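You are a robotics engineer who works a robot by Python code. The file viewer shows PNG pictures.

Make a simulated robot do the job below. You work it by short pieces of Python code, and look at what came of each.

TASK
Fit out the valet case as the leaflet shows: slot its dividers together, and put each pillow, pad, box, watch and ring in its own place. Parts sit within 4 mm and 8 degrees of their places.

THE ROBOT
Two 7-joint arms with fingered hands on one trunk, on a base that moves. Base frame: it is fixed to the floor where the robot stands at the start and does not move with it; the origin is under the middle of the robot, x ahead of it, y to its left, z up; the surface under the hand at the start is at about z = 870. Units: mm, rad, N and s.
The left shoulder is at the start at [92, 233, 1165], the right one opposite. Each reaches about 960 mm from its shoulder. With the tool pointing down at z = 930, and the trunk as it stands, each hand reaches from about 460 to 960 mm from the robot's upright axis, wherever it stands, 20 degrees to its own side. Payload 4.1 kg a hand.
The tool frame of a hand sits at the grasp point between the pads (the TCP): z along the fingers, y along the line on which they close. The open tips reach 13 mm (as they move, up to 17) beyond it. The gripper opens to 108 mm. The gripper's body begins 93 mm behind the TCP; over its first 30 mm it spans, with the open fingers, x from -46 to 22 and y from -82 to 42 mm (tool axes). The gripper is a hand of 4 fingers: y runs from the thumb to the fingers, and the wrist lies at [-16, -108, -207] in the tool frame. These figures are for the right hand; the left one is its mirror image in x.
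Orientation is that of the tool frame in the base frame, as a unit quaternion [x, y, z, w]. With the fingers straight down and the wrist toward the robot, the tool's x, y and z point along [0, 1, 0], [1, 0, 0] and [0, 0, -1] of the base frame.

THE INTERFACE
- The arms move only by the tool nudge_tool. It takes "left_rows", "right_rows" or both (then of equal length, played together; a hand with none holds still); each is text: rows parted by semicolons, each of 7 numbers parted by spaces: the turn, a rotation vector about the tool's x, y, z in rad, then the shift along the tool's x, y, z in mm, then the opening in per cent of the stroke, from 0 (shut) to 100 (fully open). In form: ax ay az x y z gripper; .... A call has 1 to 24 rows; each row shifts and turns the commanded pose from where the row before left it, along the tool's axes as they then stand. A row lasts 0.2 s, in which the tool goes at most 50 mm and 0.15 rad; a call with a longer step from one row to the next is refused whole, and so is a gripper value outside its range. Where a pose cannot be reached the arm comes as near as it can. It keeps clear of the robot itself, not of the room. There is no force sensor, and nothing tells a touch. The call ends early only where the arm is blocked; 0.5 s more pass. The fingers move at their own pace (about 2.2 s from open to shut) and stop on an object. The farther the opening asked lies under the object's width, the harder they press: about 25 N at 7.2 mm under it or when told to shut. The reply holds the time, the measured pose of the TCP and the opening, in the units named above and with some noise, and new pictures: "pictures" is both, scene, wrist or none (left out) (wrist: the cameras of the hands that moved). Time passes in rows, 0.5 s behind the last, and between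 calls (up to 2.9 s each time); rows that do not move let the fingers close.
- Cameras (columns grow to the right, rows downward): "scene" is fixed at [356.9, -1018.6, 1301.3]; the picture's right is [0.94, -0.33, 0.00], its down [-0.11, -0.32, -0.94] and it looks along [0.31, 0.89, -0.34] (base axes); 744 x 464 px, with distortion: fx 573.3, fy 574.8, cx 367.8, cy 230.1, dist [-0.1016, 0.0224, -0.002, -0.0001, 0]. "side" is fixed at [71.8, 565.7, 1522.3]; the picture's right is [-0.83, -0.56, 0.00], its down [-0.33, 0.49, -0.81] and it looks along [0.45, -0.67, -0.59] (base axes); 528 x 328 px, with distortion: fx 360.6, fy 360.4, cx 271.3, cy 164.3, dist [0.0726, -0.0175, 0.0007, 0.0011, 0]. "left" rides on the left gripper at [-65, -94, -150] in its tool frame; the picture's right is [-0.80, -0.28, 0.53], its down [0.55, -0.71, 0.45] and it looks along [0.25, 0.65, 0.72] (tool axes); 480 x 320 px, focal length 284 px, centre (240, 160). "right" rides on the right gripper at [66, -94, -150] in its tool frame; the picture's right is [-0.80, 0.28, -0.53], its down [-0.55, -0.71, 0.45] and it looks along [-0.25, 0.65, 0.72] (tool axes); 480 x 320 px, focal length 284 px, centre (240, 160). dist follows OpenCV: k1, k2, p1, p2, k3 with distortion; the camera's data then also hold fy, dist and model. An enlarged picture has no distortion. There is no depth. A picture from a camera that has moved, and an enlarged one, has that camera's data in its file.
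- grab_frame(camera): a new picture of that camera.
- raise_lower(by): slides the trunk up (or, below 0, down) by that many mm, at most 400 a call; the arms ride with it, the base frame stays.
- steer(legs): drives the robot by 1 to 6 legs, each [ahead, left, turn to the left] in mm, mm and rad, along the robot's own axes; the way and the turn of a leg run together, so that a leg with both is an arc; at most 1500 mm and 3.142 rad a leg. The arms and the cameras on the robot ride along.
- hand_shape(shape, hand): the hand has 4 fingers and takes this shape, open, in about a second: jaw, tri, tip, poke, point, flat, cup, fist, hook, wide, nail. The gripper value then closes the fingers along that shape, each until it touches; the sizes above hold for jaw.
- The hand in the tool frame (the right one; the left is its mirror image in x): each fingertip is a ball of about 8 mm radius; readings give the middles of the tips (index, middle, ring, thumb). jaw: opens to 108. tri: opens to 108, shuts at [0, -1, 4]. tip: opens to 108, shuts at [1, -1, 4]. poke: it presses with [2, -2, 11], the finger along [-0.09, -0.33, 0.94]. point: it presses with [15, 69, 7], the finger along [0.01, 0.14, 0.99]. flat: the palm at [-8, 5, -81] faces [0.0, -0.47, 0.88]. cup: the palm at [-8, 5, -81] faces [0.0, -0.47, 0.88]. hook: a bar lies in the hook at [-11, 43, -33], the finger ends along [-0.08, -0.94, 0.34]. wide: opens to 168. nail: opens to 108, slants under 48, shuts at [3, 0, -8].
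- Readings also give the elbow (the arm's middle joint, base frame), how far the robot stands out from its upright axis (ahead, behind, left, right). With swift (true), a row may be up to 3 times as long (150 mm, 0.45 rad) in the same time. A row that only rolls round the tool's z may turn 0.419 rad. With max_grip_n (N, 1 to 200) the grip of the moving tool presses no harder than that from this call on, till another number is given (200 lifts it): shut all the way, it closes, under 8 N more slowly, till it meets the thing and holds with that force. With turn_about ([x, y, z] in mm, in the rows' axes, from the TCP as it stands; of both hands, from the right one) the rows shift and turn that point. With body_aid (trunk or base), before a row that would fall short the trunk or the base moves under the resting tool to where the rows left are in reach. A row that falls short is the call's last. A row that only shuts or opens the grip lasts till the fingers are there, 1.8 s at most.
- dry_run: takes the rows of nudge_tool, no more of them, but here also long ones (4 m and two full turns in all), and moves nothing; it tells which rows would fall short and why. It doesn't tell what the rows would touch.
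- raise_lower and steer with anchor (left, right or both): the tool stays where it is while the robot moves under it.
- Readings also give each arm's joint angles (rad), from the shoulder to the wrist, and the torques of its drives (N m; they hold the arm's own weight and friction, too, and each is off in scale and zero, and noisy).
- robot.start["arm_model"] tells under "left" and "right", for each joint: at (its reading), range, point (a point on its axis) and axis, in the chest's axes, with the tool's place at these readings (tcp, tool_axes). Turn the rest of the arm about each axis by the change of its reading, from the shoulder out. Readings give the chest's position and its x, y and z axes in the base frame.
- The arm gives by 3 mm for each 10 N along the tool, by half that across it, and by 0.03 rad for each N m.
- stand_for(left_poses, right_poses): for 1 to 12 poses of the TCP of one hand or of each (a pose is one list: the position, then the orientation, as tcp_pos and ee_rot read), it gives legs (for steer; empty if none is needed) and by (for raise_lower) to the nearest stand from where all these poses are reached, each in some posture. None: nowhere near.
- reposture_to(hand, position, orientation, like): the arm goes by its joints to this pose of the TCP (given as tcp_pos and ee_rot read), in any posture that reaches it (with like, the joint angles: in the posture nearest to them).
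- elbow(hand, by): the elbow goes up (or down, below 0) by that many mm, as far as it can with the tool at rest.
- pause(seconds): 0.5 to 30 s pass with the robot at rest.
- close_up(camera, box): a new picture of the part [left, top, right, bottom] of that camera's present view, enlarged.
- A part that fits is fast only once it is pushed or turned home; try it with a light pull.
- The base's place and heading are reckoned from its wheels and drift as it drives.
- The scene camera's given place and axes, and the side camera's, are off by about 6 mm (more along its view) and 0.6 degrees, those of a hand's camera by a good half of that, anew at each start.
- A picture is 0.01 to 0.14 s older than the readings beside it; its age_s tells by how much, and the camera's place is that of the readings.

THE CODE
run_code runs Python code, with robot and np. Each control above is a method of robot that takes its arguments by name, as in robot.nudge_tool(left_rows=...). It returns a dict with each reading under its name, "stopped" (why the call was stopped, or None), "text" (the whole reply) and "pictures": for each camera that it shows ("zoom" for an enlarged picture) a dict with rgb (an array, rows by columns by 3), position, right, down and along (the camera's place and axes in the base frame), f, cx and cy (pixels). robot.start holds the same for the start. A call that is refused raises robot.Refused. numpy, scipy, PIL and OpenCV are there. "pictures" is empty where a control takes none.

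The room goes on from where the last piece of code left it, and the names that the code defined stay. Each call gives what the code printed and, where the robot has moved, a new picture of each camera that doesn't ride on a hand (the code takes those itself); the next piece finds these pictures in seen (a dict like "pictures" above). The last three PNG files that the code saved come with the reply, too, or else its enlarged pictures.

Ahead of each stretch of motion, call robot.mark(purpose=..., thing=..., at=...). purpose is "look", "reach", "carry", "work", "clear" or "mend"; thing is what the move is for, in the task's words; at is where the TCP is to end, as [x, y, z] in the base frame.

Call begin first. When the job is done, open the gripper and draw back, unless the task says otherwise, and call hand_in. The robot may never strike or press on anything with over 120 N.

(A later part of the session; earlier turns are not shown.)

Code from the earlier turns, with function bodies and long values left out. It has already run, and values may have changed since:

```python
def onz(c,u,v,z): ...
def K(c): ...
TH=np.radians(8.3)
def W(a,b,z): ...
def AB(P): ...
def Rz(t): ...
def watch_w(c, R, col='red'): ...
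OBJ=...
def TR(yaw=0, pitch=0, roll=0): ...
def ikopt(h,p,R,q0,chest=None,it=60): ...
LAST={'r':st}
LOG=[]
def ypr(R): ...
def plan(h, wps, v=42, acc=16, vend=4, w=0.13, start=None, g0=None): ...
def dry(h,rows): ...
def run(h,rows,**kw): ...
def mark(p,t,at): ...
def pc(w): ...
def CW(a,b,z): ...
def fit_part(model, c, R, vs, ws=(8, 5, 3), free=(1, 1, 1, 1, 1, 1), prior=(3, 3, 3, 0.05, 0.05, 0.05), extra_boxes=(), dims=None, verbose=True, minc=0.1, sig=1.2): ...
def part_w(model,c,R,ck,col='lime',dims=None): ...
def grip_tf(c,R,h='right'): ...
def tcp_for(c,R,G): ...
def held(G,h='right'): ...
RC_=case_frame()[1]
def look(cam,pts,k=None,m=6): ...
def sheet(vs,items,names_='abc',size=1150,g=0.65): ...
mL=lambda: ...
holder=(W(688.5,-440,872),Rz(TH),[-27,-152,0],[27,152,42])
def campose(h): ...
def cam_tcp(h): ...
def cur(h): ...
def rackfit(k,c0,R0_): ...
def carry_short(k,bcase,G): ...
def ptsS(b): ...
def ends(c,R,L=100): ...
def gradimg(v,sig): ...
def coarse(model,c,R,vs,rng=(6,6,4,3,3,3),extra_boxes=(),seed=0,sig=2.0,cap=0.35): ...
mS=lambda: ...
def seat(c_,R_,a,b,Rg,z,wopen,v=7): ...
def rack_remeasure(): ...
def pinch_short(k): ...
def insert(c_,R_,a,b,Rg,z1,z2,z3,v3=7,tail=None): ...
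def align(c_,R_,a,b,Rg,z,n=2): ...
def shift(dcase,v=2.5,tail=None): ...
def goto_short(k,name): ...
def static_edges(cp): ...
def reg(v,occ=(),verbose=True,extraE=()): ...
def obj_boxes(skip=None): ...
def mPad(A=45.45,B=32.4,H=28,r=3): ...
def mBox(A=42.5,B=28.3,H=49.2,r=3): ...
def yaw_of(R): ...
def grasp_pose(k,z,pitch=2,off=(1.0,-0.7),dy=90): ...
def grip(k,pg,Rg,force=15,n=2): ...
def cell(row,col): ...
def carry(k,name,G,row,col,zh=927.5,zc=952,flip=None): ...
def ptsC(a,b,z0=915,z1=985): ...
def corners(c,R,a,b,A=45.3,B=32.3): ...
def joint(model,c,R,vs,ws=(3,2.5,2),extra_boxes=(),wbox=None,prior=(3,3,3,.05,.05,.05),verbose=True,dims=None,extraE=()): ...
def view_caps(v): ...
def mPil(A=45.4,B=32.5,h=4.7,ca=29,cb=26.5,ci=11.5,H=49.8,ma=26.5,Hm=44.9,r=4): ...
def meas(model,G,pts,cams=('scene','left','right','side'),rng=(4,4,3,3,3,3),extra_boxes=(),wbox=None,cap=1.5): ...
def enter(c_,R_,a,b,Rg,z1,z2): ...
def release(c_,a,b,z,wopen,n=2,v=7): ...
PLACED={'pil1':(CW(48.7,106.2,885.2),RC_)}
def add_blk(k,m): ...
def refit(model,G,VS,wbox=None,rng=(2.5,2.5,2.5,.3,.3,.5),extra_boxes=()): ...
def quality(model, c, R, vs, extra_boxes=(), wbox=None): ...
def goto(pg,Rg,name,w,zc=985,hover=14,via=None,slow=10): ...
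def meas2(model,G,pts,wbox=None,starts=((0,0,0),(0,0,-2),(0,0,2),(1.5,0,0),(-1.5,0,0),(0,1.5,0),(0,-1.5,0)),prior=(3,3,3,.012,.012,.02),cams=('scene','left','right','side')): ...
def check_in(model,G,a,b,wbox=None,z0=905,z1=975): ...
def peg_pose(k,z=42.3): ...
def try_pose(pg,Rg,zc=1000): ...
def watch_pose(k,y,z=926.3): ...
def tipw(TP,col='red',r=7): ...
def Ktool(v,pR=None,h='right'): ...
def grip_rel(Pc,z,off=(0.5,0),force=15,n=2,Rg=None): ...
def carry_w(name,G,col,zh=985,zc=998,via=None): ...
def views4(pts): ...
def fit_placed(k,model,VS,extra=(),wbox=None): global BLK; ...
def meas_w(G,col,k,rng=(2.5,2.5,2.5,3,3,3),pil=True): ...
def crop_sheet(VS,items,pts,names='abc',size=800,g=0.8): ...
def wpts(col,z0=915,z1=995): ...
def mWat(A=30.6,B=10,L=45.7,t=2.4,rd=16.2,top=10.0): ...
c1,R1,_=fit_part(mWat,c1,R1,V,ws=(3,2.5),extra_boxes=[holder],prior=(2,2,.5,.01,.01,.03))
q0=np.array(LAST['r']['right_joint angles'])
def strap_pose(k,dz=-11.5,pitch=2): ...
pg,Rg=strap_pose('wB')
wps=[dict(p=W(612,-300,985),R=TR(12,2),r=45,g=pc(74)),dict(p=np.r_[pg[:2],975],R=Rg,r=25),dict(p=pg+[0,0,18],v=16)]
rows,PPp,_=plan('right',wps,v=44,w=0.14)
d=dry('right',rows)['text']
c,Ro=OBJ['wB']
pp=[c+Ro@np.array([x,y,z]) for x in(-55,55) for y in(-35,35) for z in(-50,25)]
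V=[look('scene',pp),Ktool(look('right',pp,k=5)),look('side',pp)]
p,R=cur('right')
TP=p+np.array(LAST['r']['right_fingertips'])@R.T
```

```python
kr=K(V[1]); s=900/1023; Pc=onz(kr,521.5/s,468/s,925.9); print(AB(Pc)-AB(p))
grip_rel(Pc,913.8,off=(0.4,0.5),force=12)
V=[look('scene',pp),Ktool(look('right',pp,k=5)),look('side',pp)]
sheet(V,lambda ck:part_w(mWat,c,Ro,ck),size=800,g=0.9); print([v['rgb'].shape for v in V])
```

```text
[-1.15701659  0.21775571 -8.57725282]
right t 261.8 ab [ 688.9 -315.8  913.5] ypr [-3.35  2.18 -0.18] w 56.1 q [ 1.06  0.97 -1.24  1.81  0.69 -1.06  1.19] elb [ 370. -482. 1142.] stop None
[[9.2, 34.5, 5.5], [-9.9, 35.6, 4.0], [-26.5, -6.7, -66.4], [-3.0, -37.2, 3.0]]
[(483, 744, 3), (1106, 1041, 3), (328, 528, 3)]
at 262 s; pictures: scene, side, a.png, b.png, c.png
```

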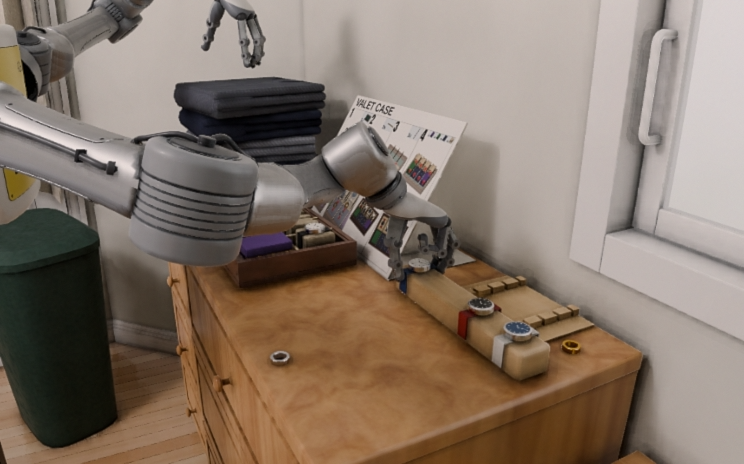

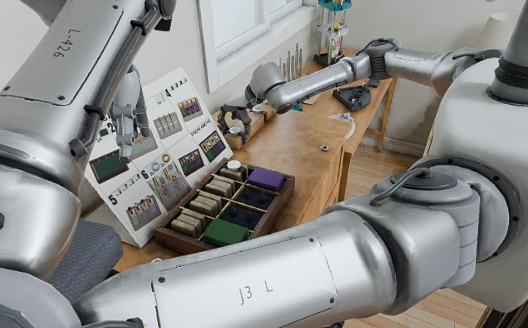

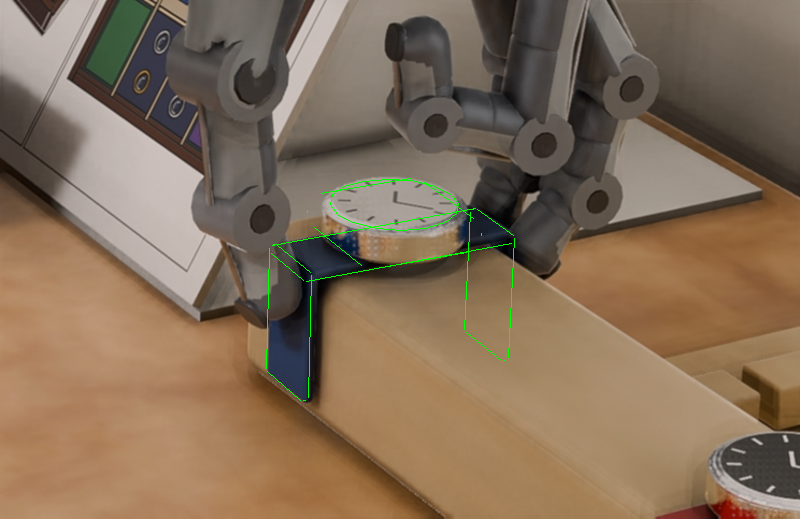

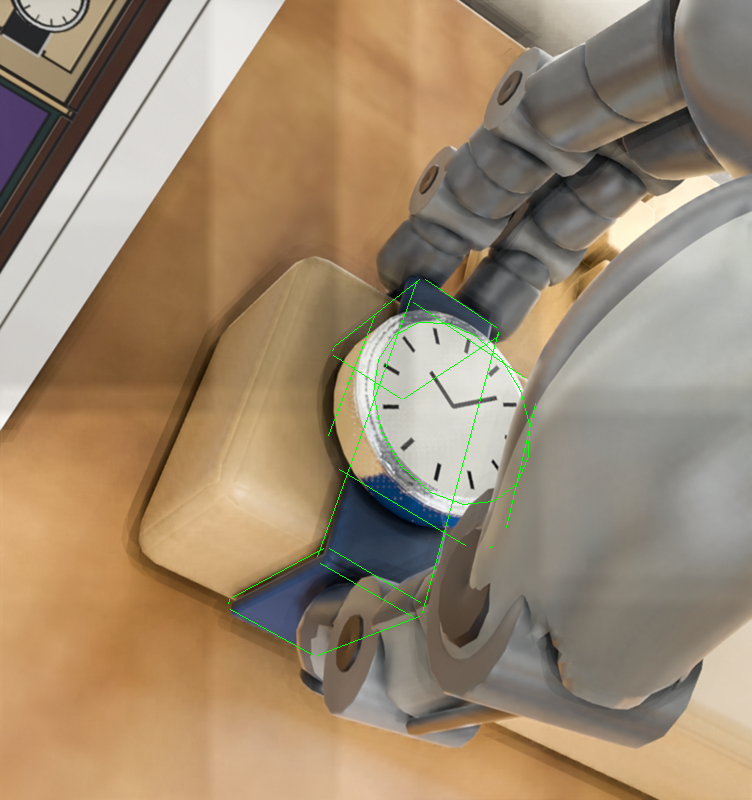

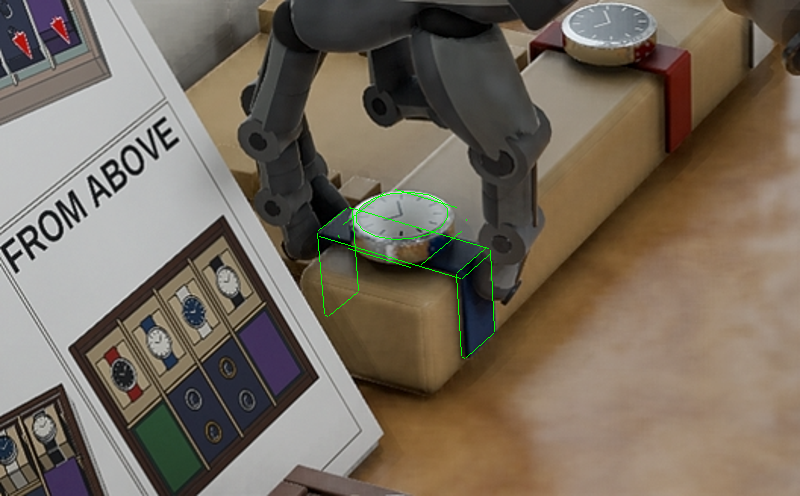

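```python
kr=K(V[1]); s=800/1106; p,R=cur('right'); Pc=onz(kr,454/s,406/s,925.9); G=grip_tf(Pc,Ro); print(G[0])
OBJ.pop('wB')
def lift_w(name,G,col,h=42):
    a,b=cell(1,col); pT,RT=tcp_for(CW(a,b,945.5),RC_,G); mark('carry',name,pT)
    p,R=cur('right'); rows,_,_=plan('right',[dict(p=p+[0,0,h],R=R,v=9)],vend=6); r=run('right',rows); print(r['right_fingertips'])
    c,R=held(G); pp=[c+R@np.array([x,y,z]) for x in(-55,55) for y in(-35,35) for z in(-60,25)]
    V=[look('scene',pp),Ktool(look('right',pp,k=4))]; sheet(V,lambda ck:part_w(mWat,c,R,ck),size=700,g=0.9)
lift_w('blue-strap watch',G,1)
```

```text
[ -0.64346807  -0.57169824 -12.80247567]
right t 263.3 ab [ 687.2 -316.9  954.2] ypr [-3.35  2.18 -0.18] w 55.8 q [ 1.11  1.   -1.2   1.85  0.77 -1.11  1.16] elb [ 372. -488. 1168.] stop None
[[9.2, 34.5, 5.5], [-9.9, 35.6, 4.0], [-26.4, -4.8, -72.0], [-3.0, -37.2, 3.0]]
at 263 s; pictures: scene, side, a.png, b.png
```

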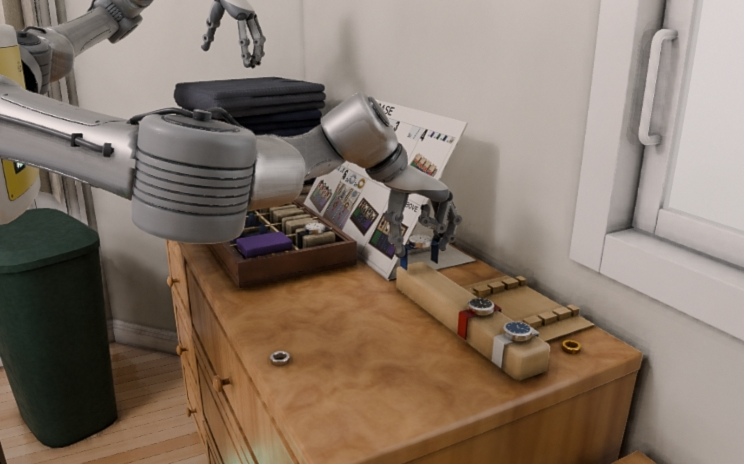

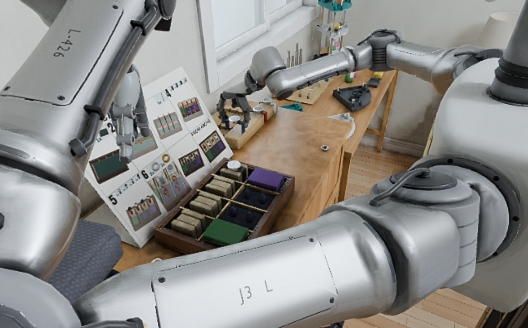

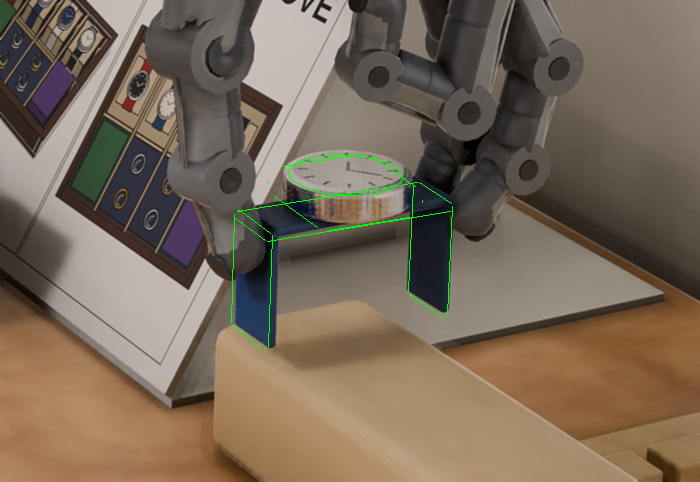

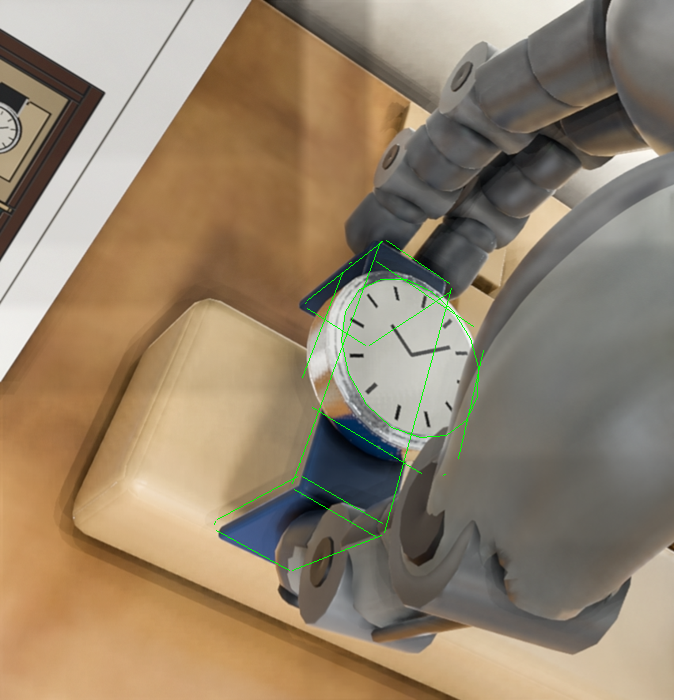

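```python
def carry_w2(G,col,zh=986,zc=1006,via=()):
    a,b=cell(1,col); p,R=cur('right'); c,Ro=held(G); pT,RT=tcp_for(CW(a,b,zh),RC_,G); print(AB(pT).round(1),ypr(RT).round(1)); zt=pT[2]+zc-zh
    wps=[dict(p=W(x,y,zt),r=45) for x,y in via]+[dict(p=pT+[0,0,zc-zh],R=RT,r=14),dict(p=pT,v=9)]
    rows,PPp,_=plan('right',wps,v=38,w=0.14); d=dry('right',rows)['text']; print(len(rows),d[:22])
    if not d.startswith('every'): print(d); return False
    run('right',rows); return True
carry_w2(G,1,via=[(600,-295)])
c_,R_,VS,cp=meas_w(G,1,'pil2',rng=(3,3,2.5,3,3,3))
crop_sheet(VS[:3],lambda ck:part_w(mWat,c_,R_,ck)+part_w(mPil,*cp,ck,'red'),wpts(1),size=850)
```

```text
[582.2  17.  973.2] [ 0.9  2.2 -0.1]
15 every row is in reach

right t 266.8 ab [583.4  18.7 973.4] ypr [ 0.46  2.26 -0.17] w 55.5 q [ 1.32  0.41 -1.34  2.01  0.66 -1.64  1.66] elb [ 464. -270. 1146.] stop None
pred [ 50.52  37.79 986.08] [-0.09 -0.12 -0.33]
coarse [-0.15 -0.62  0.83 -1.14 -0.17  2.9 ] score 0.60 (start 0.42)
joint [ 50.63  36.97 986.96] [-1.4  -0.08  2.69] {'scene': (21, 0.21), 'left': (18, 0.53), 'right': (21, 0.66), 'side': (27, 0.74)} {'left': (217, [0.2, -0.5, -0.6]), 'right': (125, [4.0, -0.4, 0.2])} {}
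(1.2128437029438672, {'scene': 1.55, 'left': 0.89, 'right': 0.86, 'side': 1.31})
joint [ 48.27  35.79 885.92] [ 0.03  0.   -0.36] {'scene': (28, 0.65), 'left': (25, 0.28), 'right': (31, 1.02), 'side': (25, 1.06)} {'left': (216, [0.5, -0.3, -0.7]), 'right': (125, [4.1, -0.6, 0.2])} {}
at 267 s; pictures: scene, side, a.png, b.png, c.png
```

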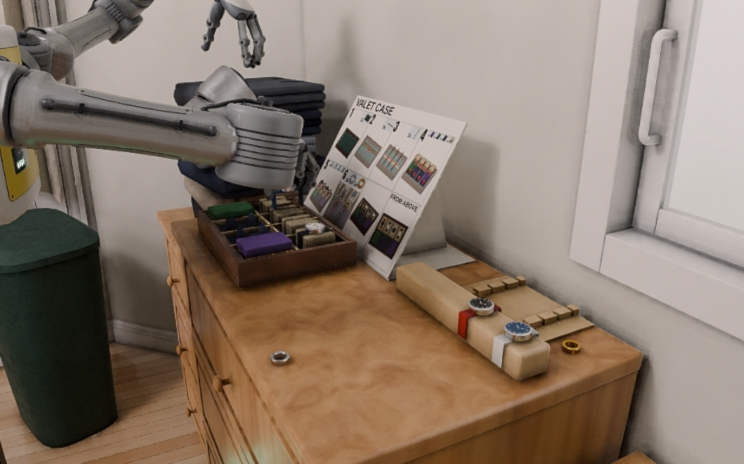

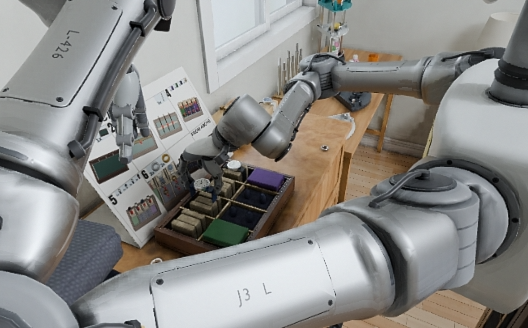

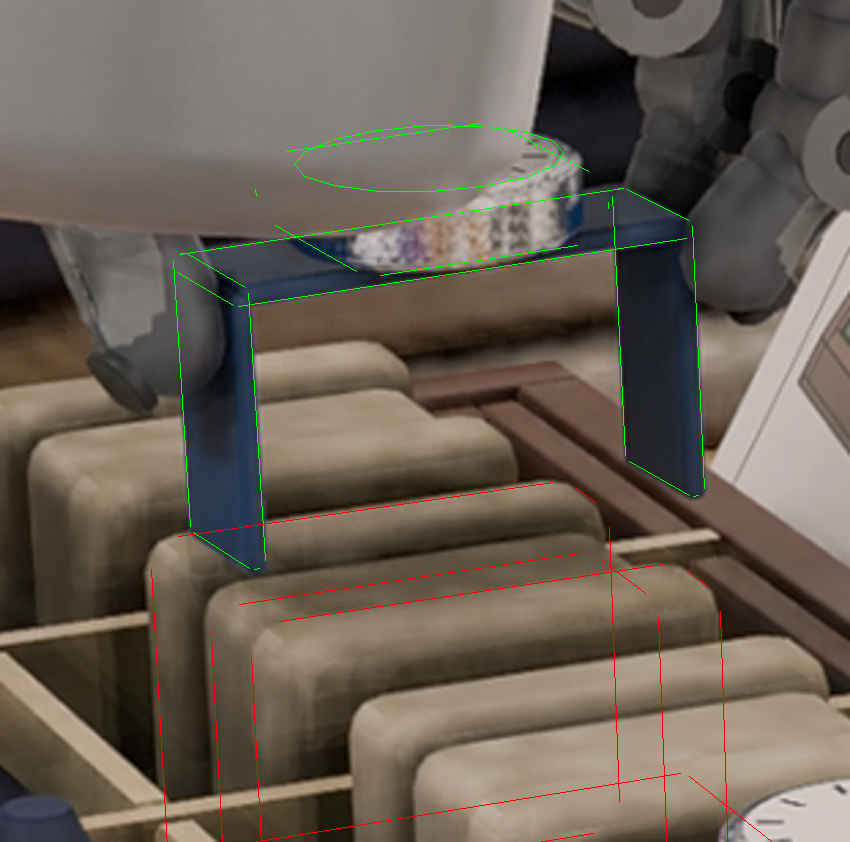

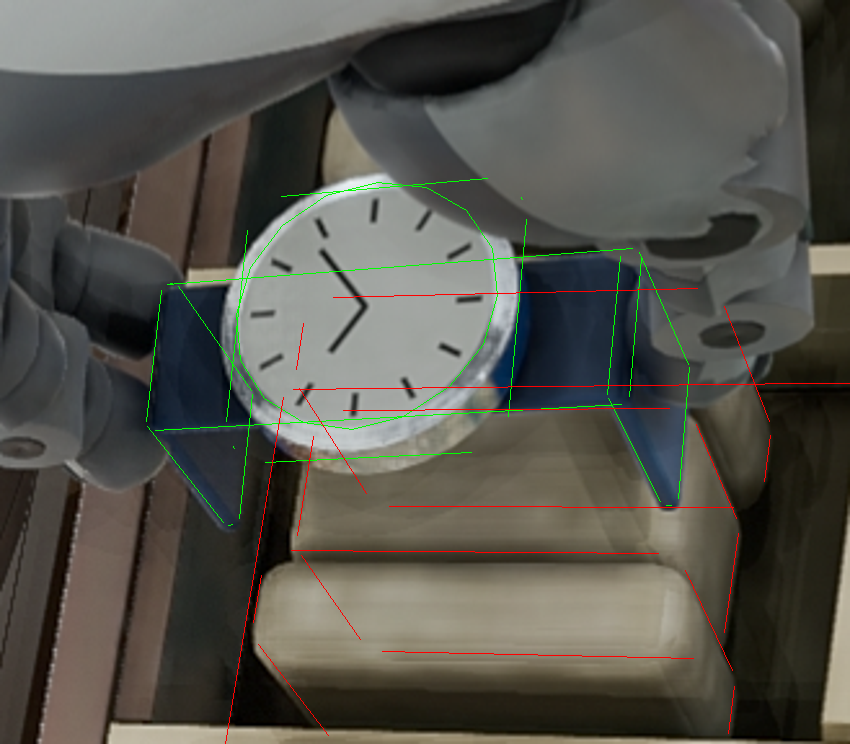

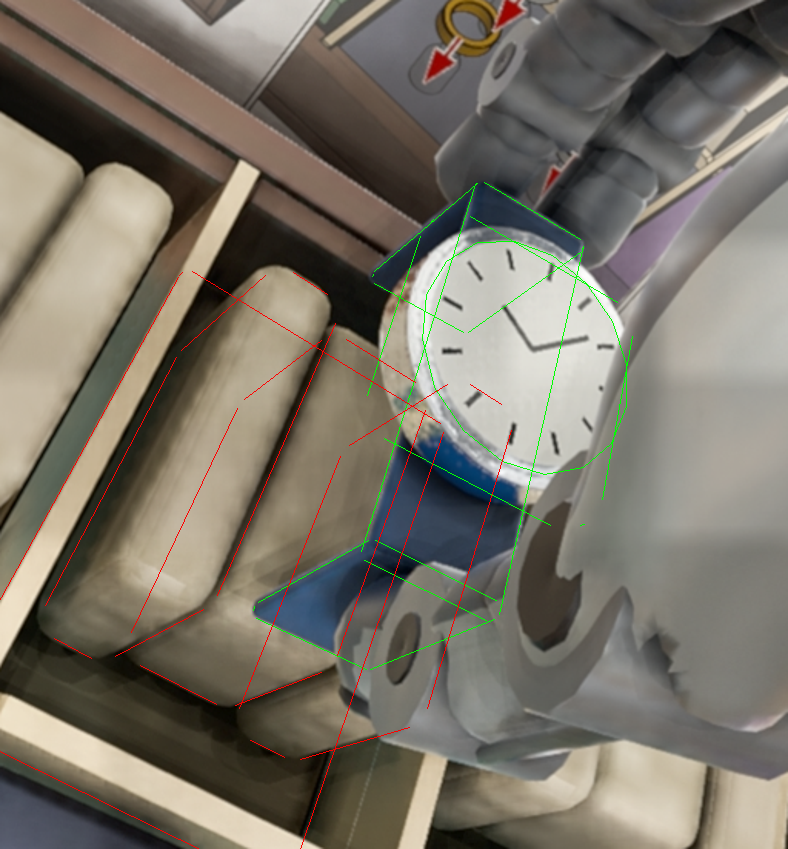

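```python
def enter_w(c_,R_,a_,b_,yaw,z1=982,z2=968):
    Rt=RC_@Rz(np.radians(yaw)); G=grip_tf(c_,R_); p1,R1=tcp_for(CW(a_,b_,z1),Rt,G); p2,_=tcp_for(CW(a_,b_,z2),Rt,G)
    rows,_,_=plan('right',[dict(p=p1,R=R1,r=0,v=2.5),dict(p=p2,v=4)],vend=2,w=0.6); run('right',rows); return G,Rt
G,Rt=enter_w(c_,R_,48.4,35.8,-0.3)
c_,R_,VS,_=meas_w(G,1,'pil2',rng=(1.5,1.5,1.5,2,2,2),pil=False)
crop_sheet(VS[:3],lambda ck:part_w(mWat,c_,R_,ck),wpts(1),size=750)
```

```text
right t 268.5 ab [582.6  16.3 954.4] ypr [-2.32  1.92  1.12] w 55.5 q [ 1.28  0.4  -1.35  2.    0.62 -1.64  1.7 ] elb [ 459. -274. 1131.] stop None
pred [ 48.74  34.25 967.83] [-0.11  0.19 -0.14]
coarse [ 0.11  1.25  0.4  -0.05 -0.03 -1.08] score 0.57 (start 0.40)
joint [ 49.06  35.15 968.26] [ 0.45  0.56 -0.82] {'scene': (7, 0.23), 'left': (18, 0.62), 'right': (24, 0.55), 'side': (24, 0.91)} {'left': (209, [0.1, -0.3, -0.8]), 'right': (135, [3.4, -1.5, 0.6])} {}
(1.0305792894701917, {'scene': 1.08, 'left': 0.99, 'right': 1.23, 'side': 0.85})
at 269 s; pictures: scene, side, a.png, b.png, c.png
```

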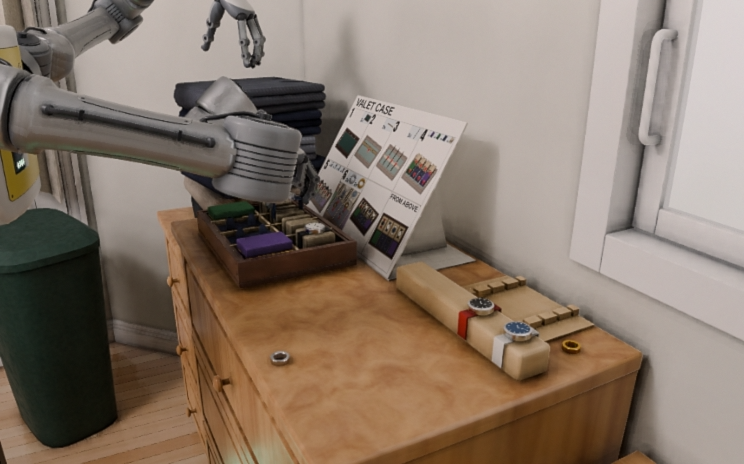

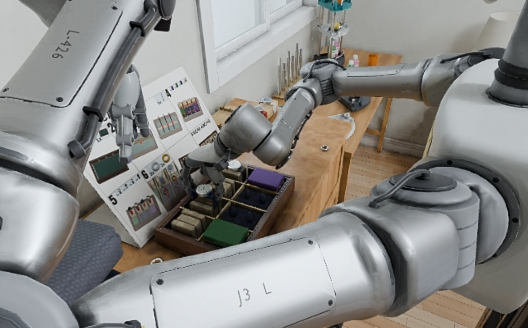

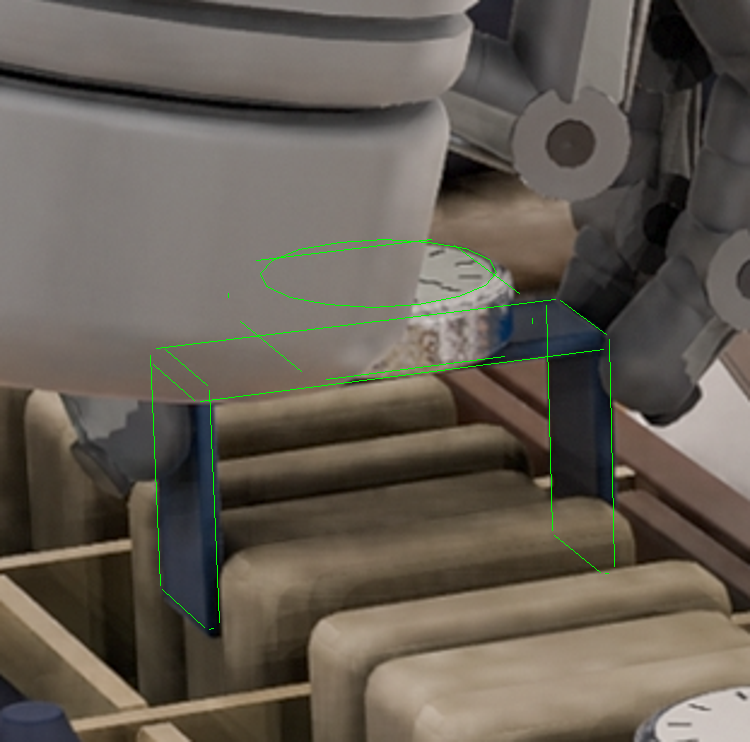

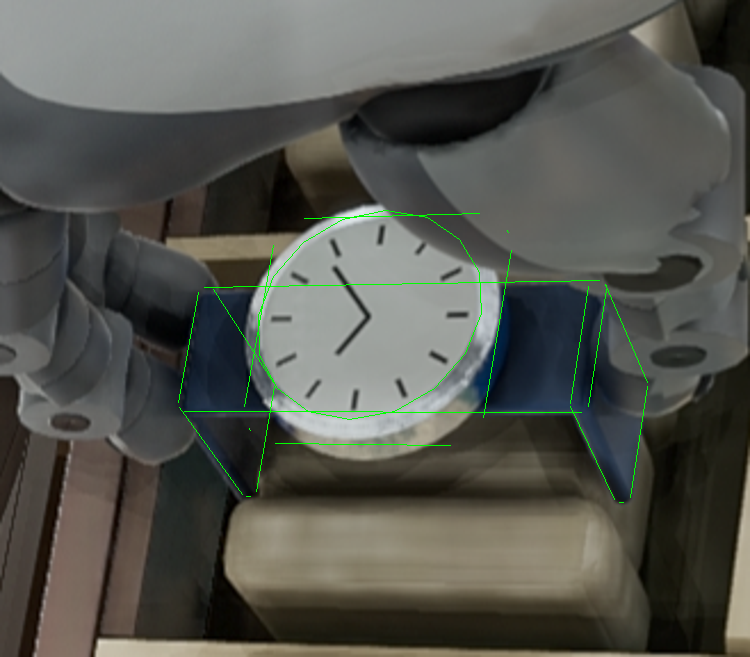

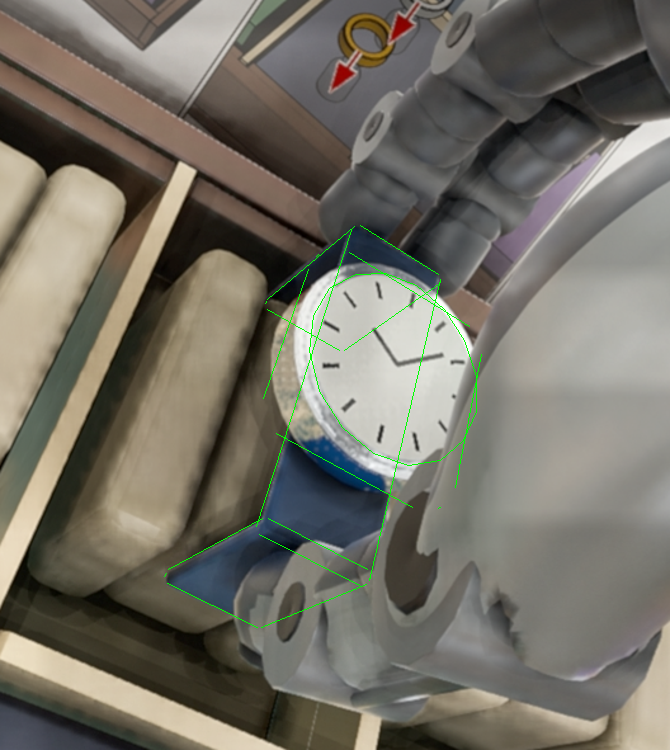

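```python
release(c_,48.5,35.7,946.6,64,n=2,v=5)
print(LAST['r']['right_fingertips'])
c_,R_,VS,_=meas_w([CW(48.4,35.7,945.7),Rt],1,'pil2',rng=(1.5,1.5,1.5,2,2,2),pil=False)
crop_sheet(VS[:3],lambda ck:part_w(mWat,c_,R_,ck),wpts(1,915,965),size=750)
```

```text
right t 271.2 ab [581.2  17.  934.3] ypr [-2.32  2.09  1.11] w 65.5 q [ 1.26  0.4  -1.39  1.98  0.58 -1.61  1.72] elb [ 459. -274. 1120.] stop None
[[9.1, 38.9, 5.4], [-8.7, 40.6, 4.0], [-27.2, -8.5, -63.3], [-3.4, -41.2, 3.2]]
pred [ 48.4  35.7 945.7] [ 0.   0.  -0.3]
coarse [-1.    0.1   0.74  0.3   1.06  0.03] score 0.54 (start 0.40)
joint [ 47.47  35.81 946.63] [0.95 0.88 0.39] {'scene': (12, 0.3), 'left': (18, 0.8), 'right': (29, 0.36), 'side': (24, 0.78)} {'left': (201, [-0.1, 0.0, -0.8]), 'right': (130, [1.7, -0.4, 0.7])} {}
(0.9894213972077746, {'scene': 0.88, 'left': 0.81, 'right': 1.33, 'side': 0.96})
at 271 s; pictures: scene, side, a.png, b.png, c.png
```

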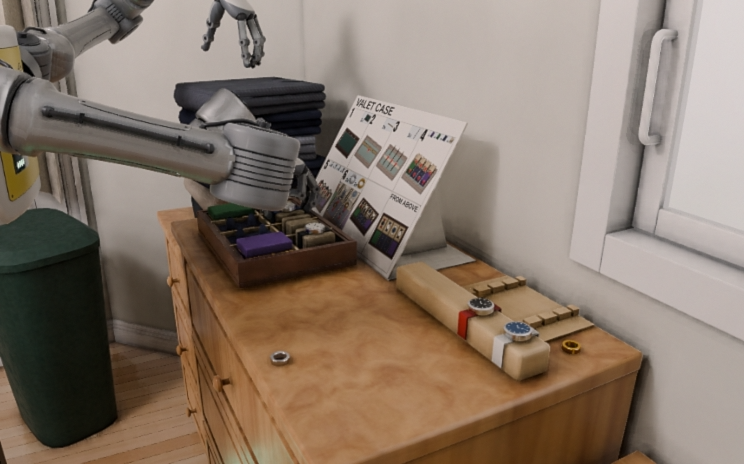

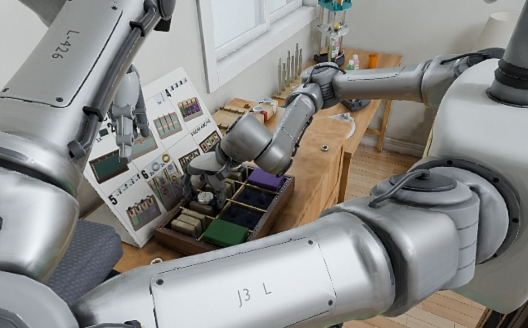

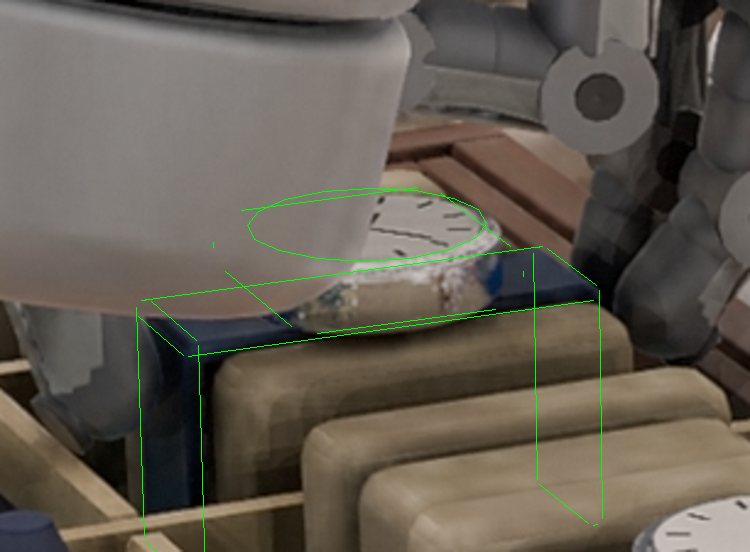

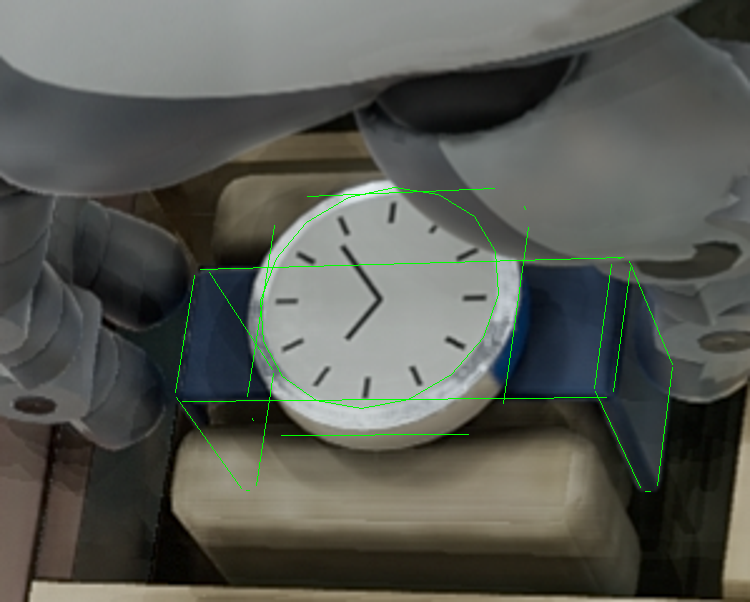

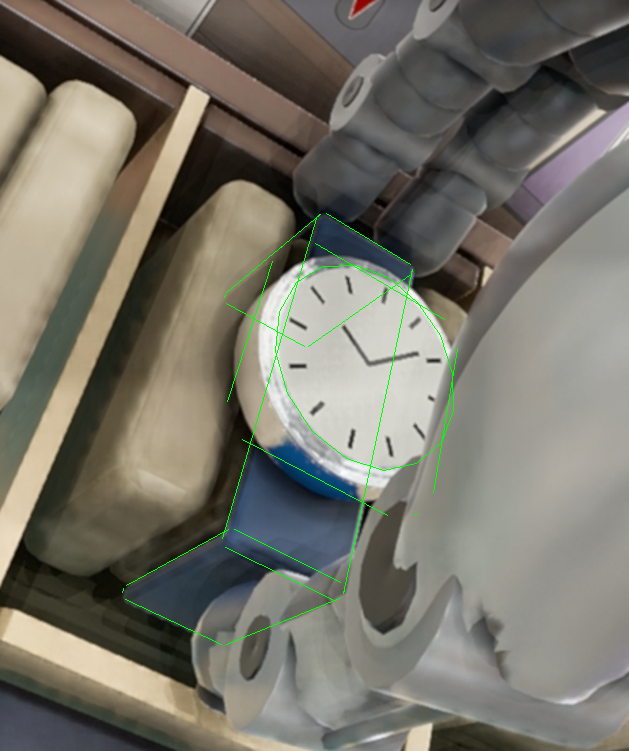

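```python
PLACED['wB']=(c_.copy(),R_.copy()); add_blk('wB',mWat)
pg,Rg=strap_pose('wR'); print(AB(pg),ypr(Rg))
ok=goto(pg,Rg,'red-strap watch',74,zc=982,hover=19,via=[dict(p=W(605,-290,982),R=TR(0,2),r=70,g=pc(74))])
c,Ro=OBJ['wR']; pp=[c+Ro@np.array([x,y,z]) for x in(-55,55) for y in(-35,35) for z in(-50,25)]
V=[look('scene',wpts(3,915,960)+wpts(1,915,960)),Ktool(look('right',pp,k=5)),look('side',wpts(3,915,960)+wpts(1,915,960))]
p,R=cur('right'); TP=p+np.array(LAST['r']['right_fingertips'])@R.T
sheet(V,lambda ck:part_w(mWat,c,Ro,ck)+tipw(TP),size=1100,g=0.8); print([v['rgb'].shape for v in V])
```

```text
[ 688.8 -477.9  914.2] [ 8.20826428e-16  2.00000000e+00 -4.17087498e-17]
19 every row is in reach

right t 275.5 ab [ 688.2 -478.9  930.5] ypr [-0.03  1.73  0.28] w 74.1 q [ 1.04  1.19 -1.21  1.64  1.02 -0.78  0.76] elb [ 322. -540. 1192.] stop None
err [-0.3 -0.7 -2.7]
[(464, 744, 3), (1041, 989, 3), (483, 528, 3)]
at 276 s; pictures: scene, side, a.png, b.png, c.png
```

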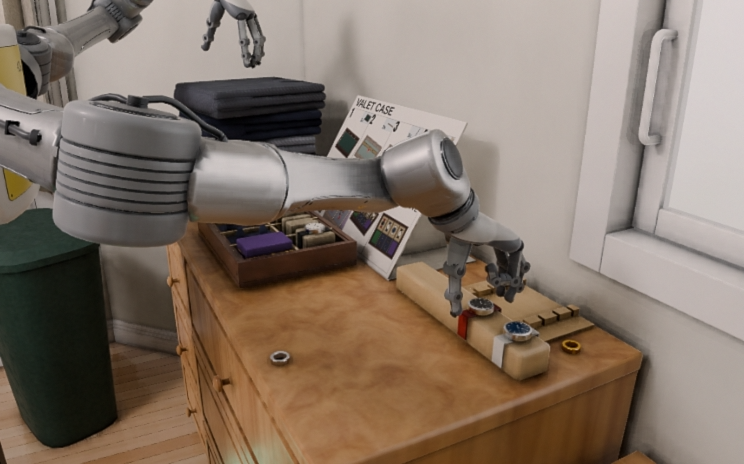

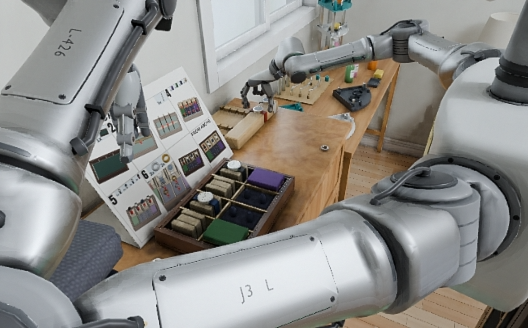

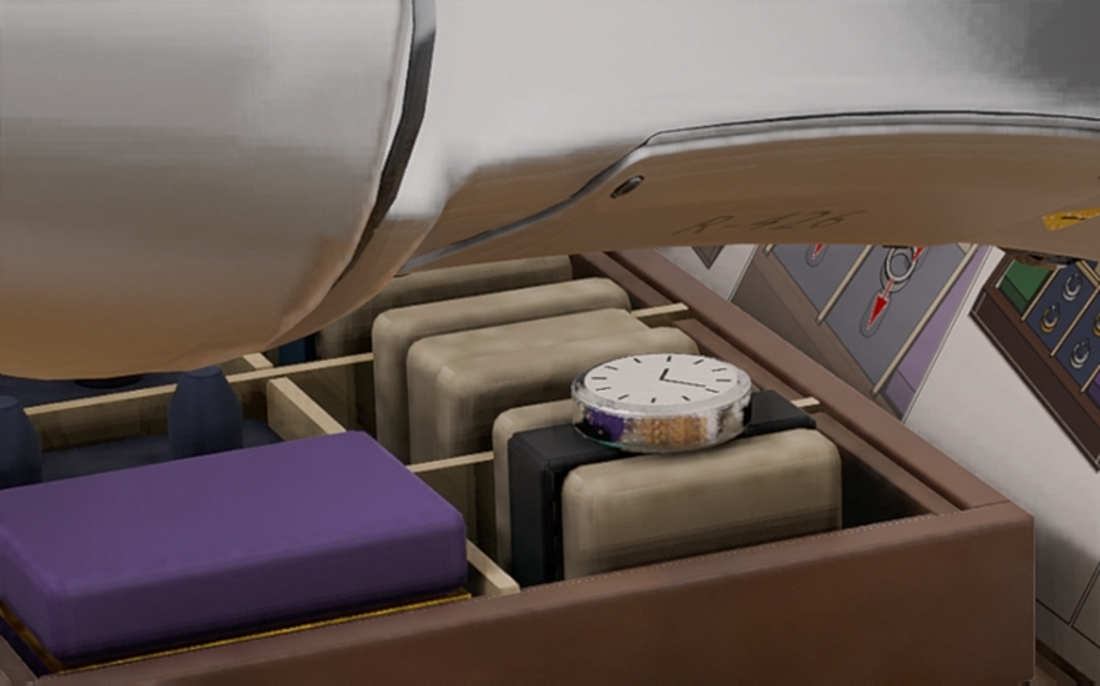

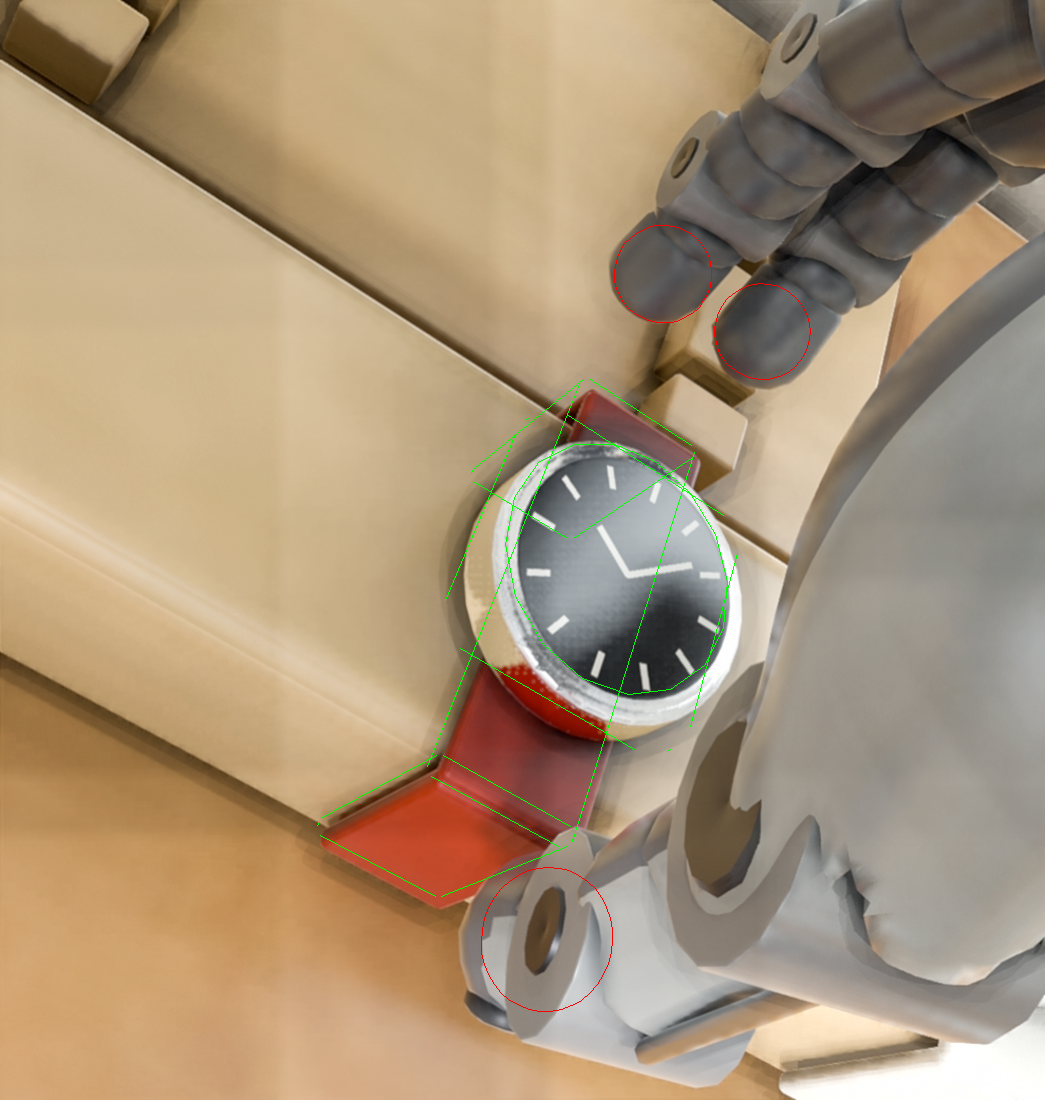

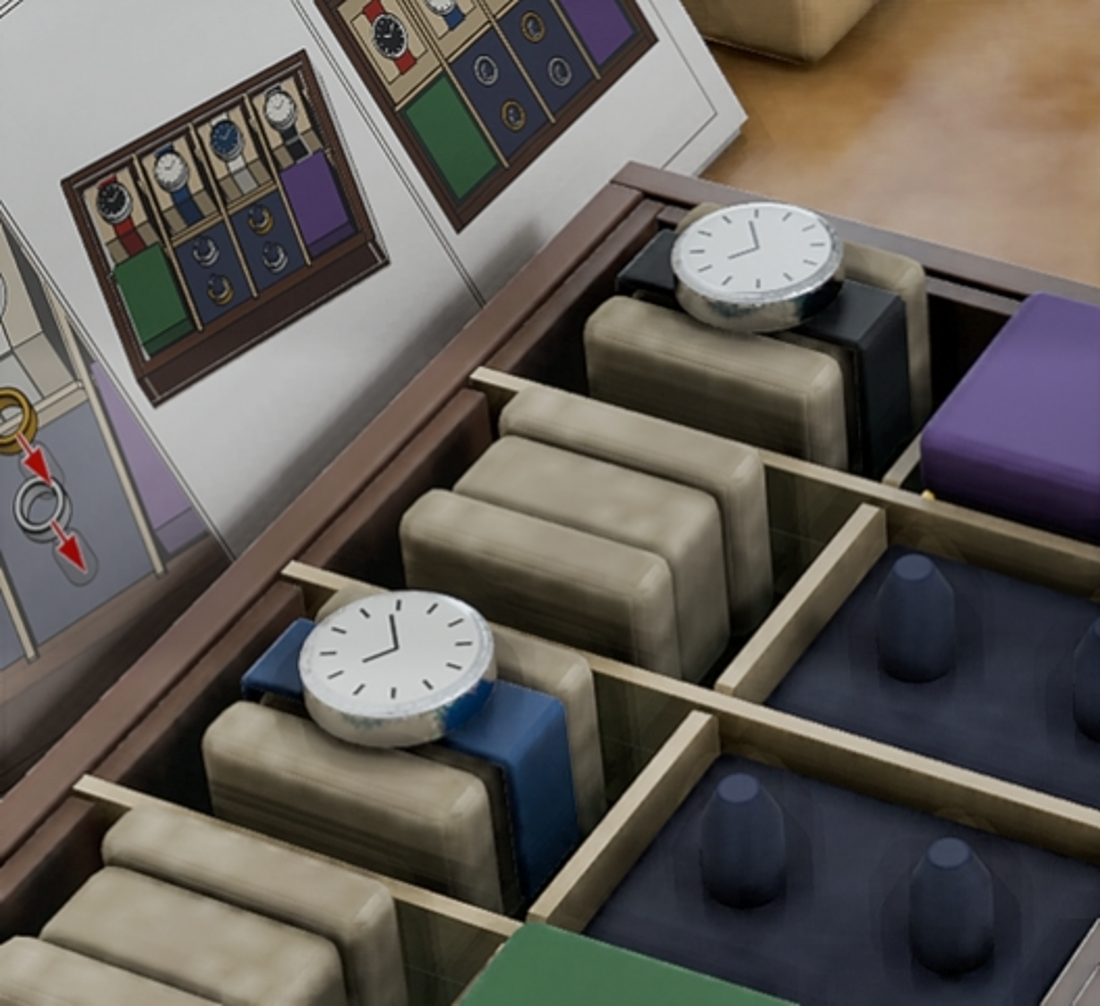

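```python
kr=K(V[1]); s=1100/1041; Pc=onz(kr,629/s,576/s,925.9); print(AB(Pc)-AB(p))
grip_rel(Pc,914.2,off=(0.4,0.5),force=12)
V=[look('scene',pp),Ktool(look('right',pp,k=5)),look('side',pp)]
sheet(V[:2],lambda ck:part_w(mWat,c,Ro,ck),size=800,g=0.9); print([v['rgb'].shape for v in V])
```

```text
[-1.2251264  -1.19723818 -4.63034364]
right t 278.1 ab [ 688.7 -479.6  914. ] ypr [0.13 1.73 0.28] w 57.7 q [ 1.02  1.18 -1.22  1.63  1.   -0.76  0.76] elb [ 322. -537. 1183.] stop None
[[9.3, 36.7, 3.8], [-8.9, 37.0, 3.9], [-27.1, -7.0, -61.9], [-4.5, -36.2, 2.7]]
[(580, 746, 3), (1117, 1027, 3), (328, 528, 3)]
at 278 s; pictures: scene, side, a.png, b.png
```

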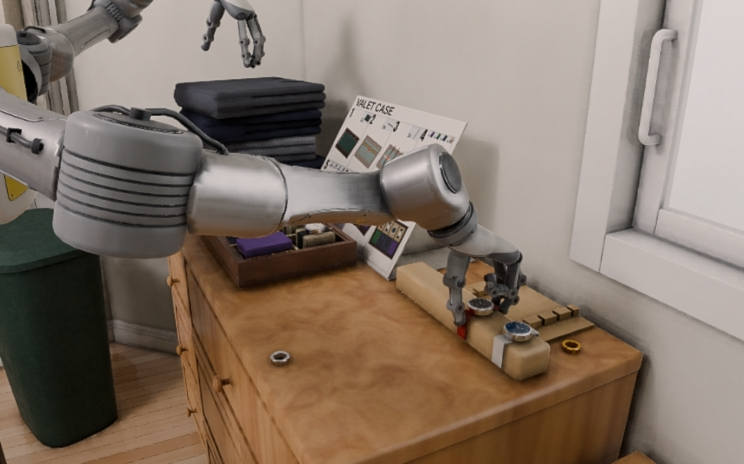

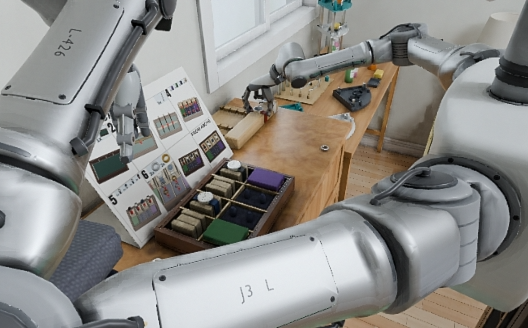

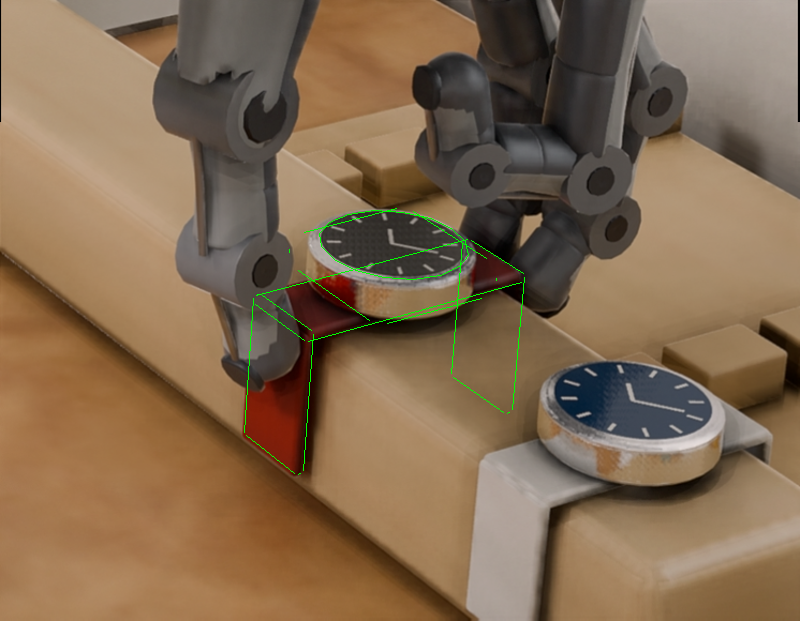

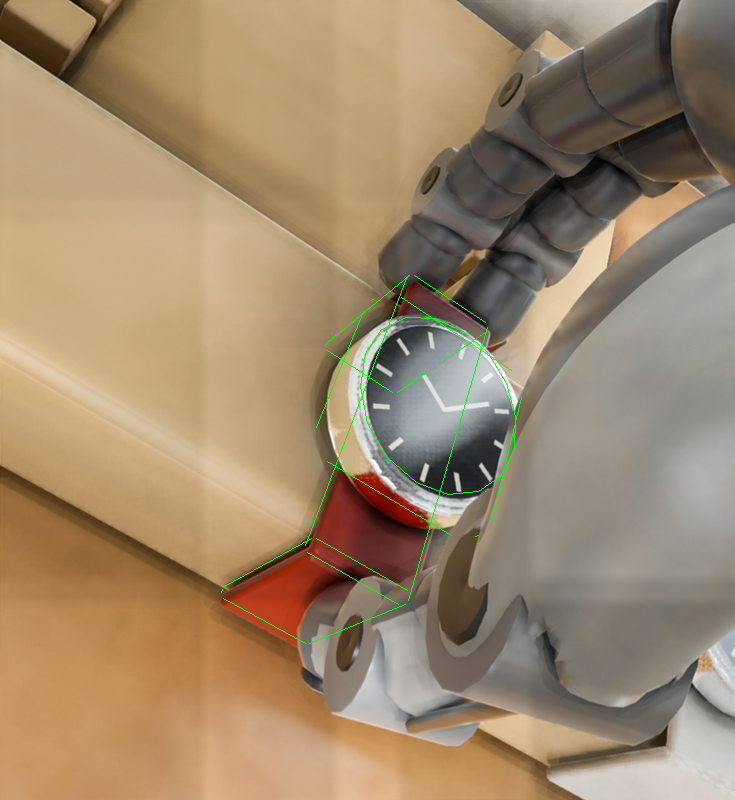

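```python
kr=K(V[1]); s=800/1117; p,R=cur('right'); Pc=onz(kr,445.5/s,410/s,925.9); G=grip_tf(Pc,Ro); print(G[0])
OBJ.pop('wR')
def lift_carry(name,G,col,via):
    a,b=cell(1,col); pT,RT=tcp_for(CW(a,b,945.5),RC_,G); mark('carry',name,pT)
    p,R=cur('right'); rows,_,_=plan('right',[dict(p=p+[0,0,44],R=R,v=9)],vend=6); r=run('right',rows)
    if r['right_grip_width']<50: print('LOST'); return False
    return carry_w2(G,col,via=via)
if lift_carry('red-strap watch',G,0,[(640,-410),(595,-270)]):
    c_,R_,VS,cp=meas_w(G,0,'pil1',rng=(3,3,2.5,3,3,4))
    crop_sheet(VS[:3],lambda ck:part_w(mWat,c_,R_,ck)+part_w(mPil,*cp,ck,'cyan'),wpts(0),size=850)
```

```text
[  0.03387149  -0.49196103 -11.47059785]
right t 279.6 ab [ 686.6 -480.2  957.9] ypr [-0.03  1.73  0.28] w 56.7 q [ 1.07  1.22 -1.19  1.67  1.07 -0.82  0.74] elb [ 320. -542. 1202.] stop None
[581.1  87.4 974.5] [0.8 1.7 0.3]
20 every row is in reach

right t 284.8 ab [580.9  89.7 971.7] ypr [0.87 1.8  0.18] w 56.3 q [ 1.38  0.25 -1.36  1.87  0.68 -1.63  1.7 ] elb [ 468. -207. 1155.] stop None
pred [ 48.61 108.18 984.02] [-0.07 -0.07  0.07]
coarse [ 1.12  0.13 -0.33  0.48  0.45  0.54] score 0.72 (start 0.57)
joint [ 49.98 107.89 983.36] [0.63 0.69 0.16] {'scene': (27, 0.66), 'left': (15, 0.9), 'right': (27, 0.37), 'side': (30, 0.61)} {'left': (141, [-0.3, 0.2, -0.7]), 'right': (64, [-0.6, -0.6, 1.2])} {}
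(1.0739155258181488, {'scene': 1.2, 'left': 0.71, 'right': 0.98, 'side': 1.26})
joint [ 48.69 106.17 885.95] [-0.    0.01 -0.02] {'scene': (23, 0.6), 'left': (23, 0.85), 'right': (30, 0.55), 'side': (21, 1.17)} {'left': (141, [-0.2, 0.1, -0.9]), 'right': (64, [-0.6, -0.6, 1.3])} {}
at 285 s; pictures: scene, side, a.png, b.png, c.png
```

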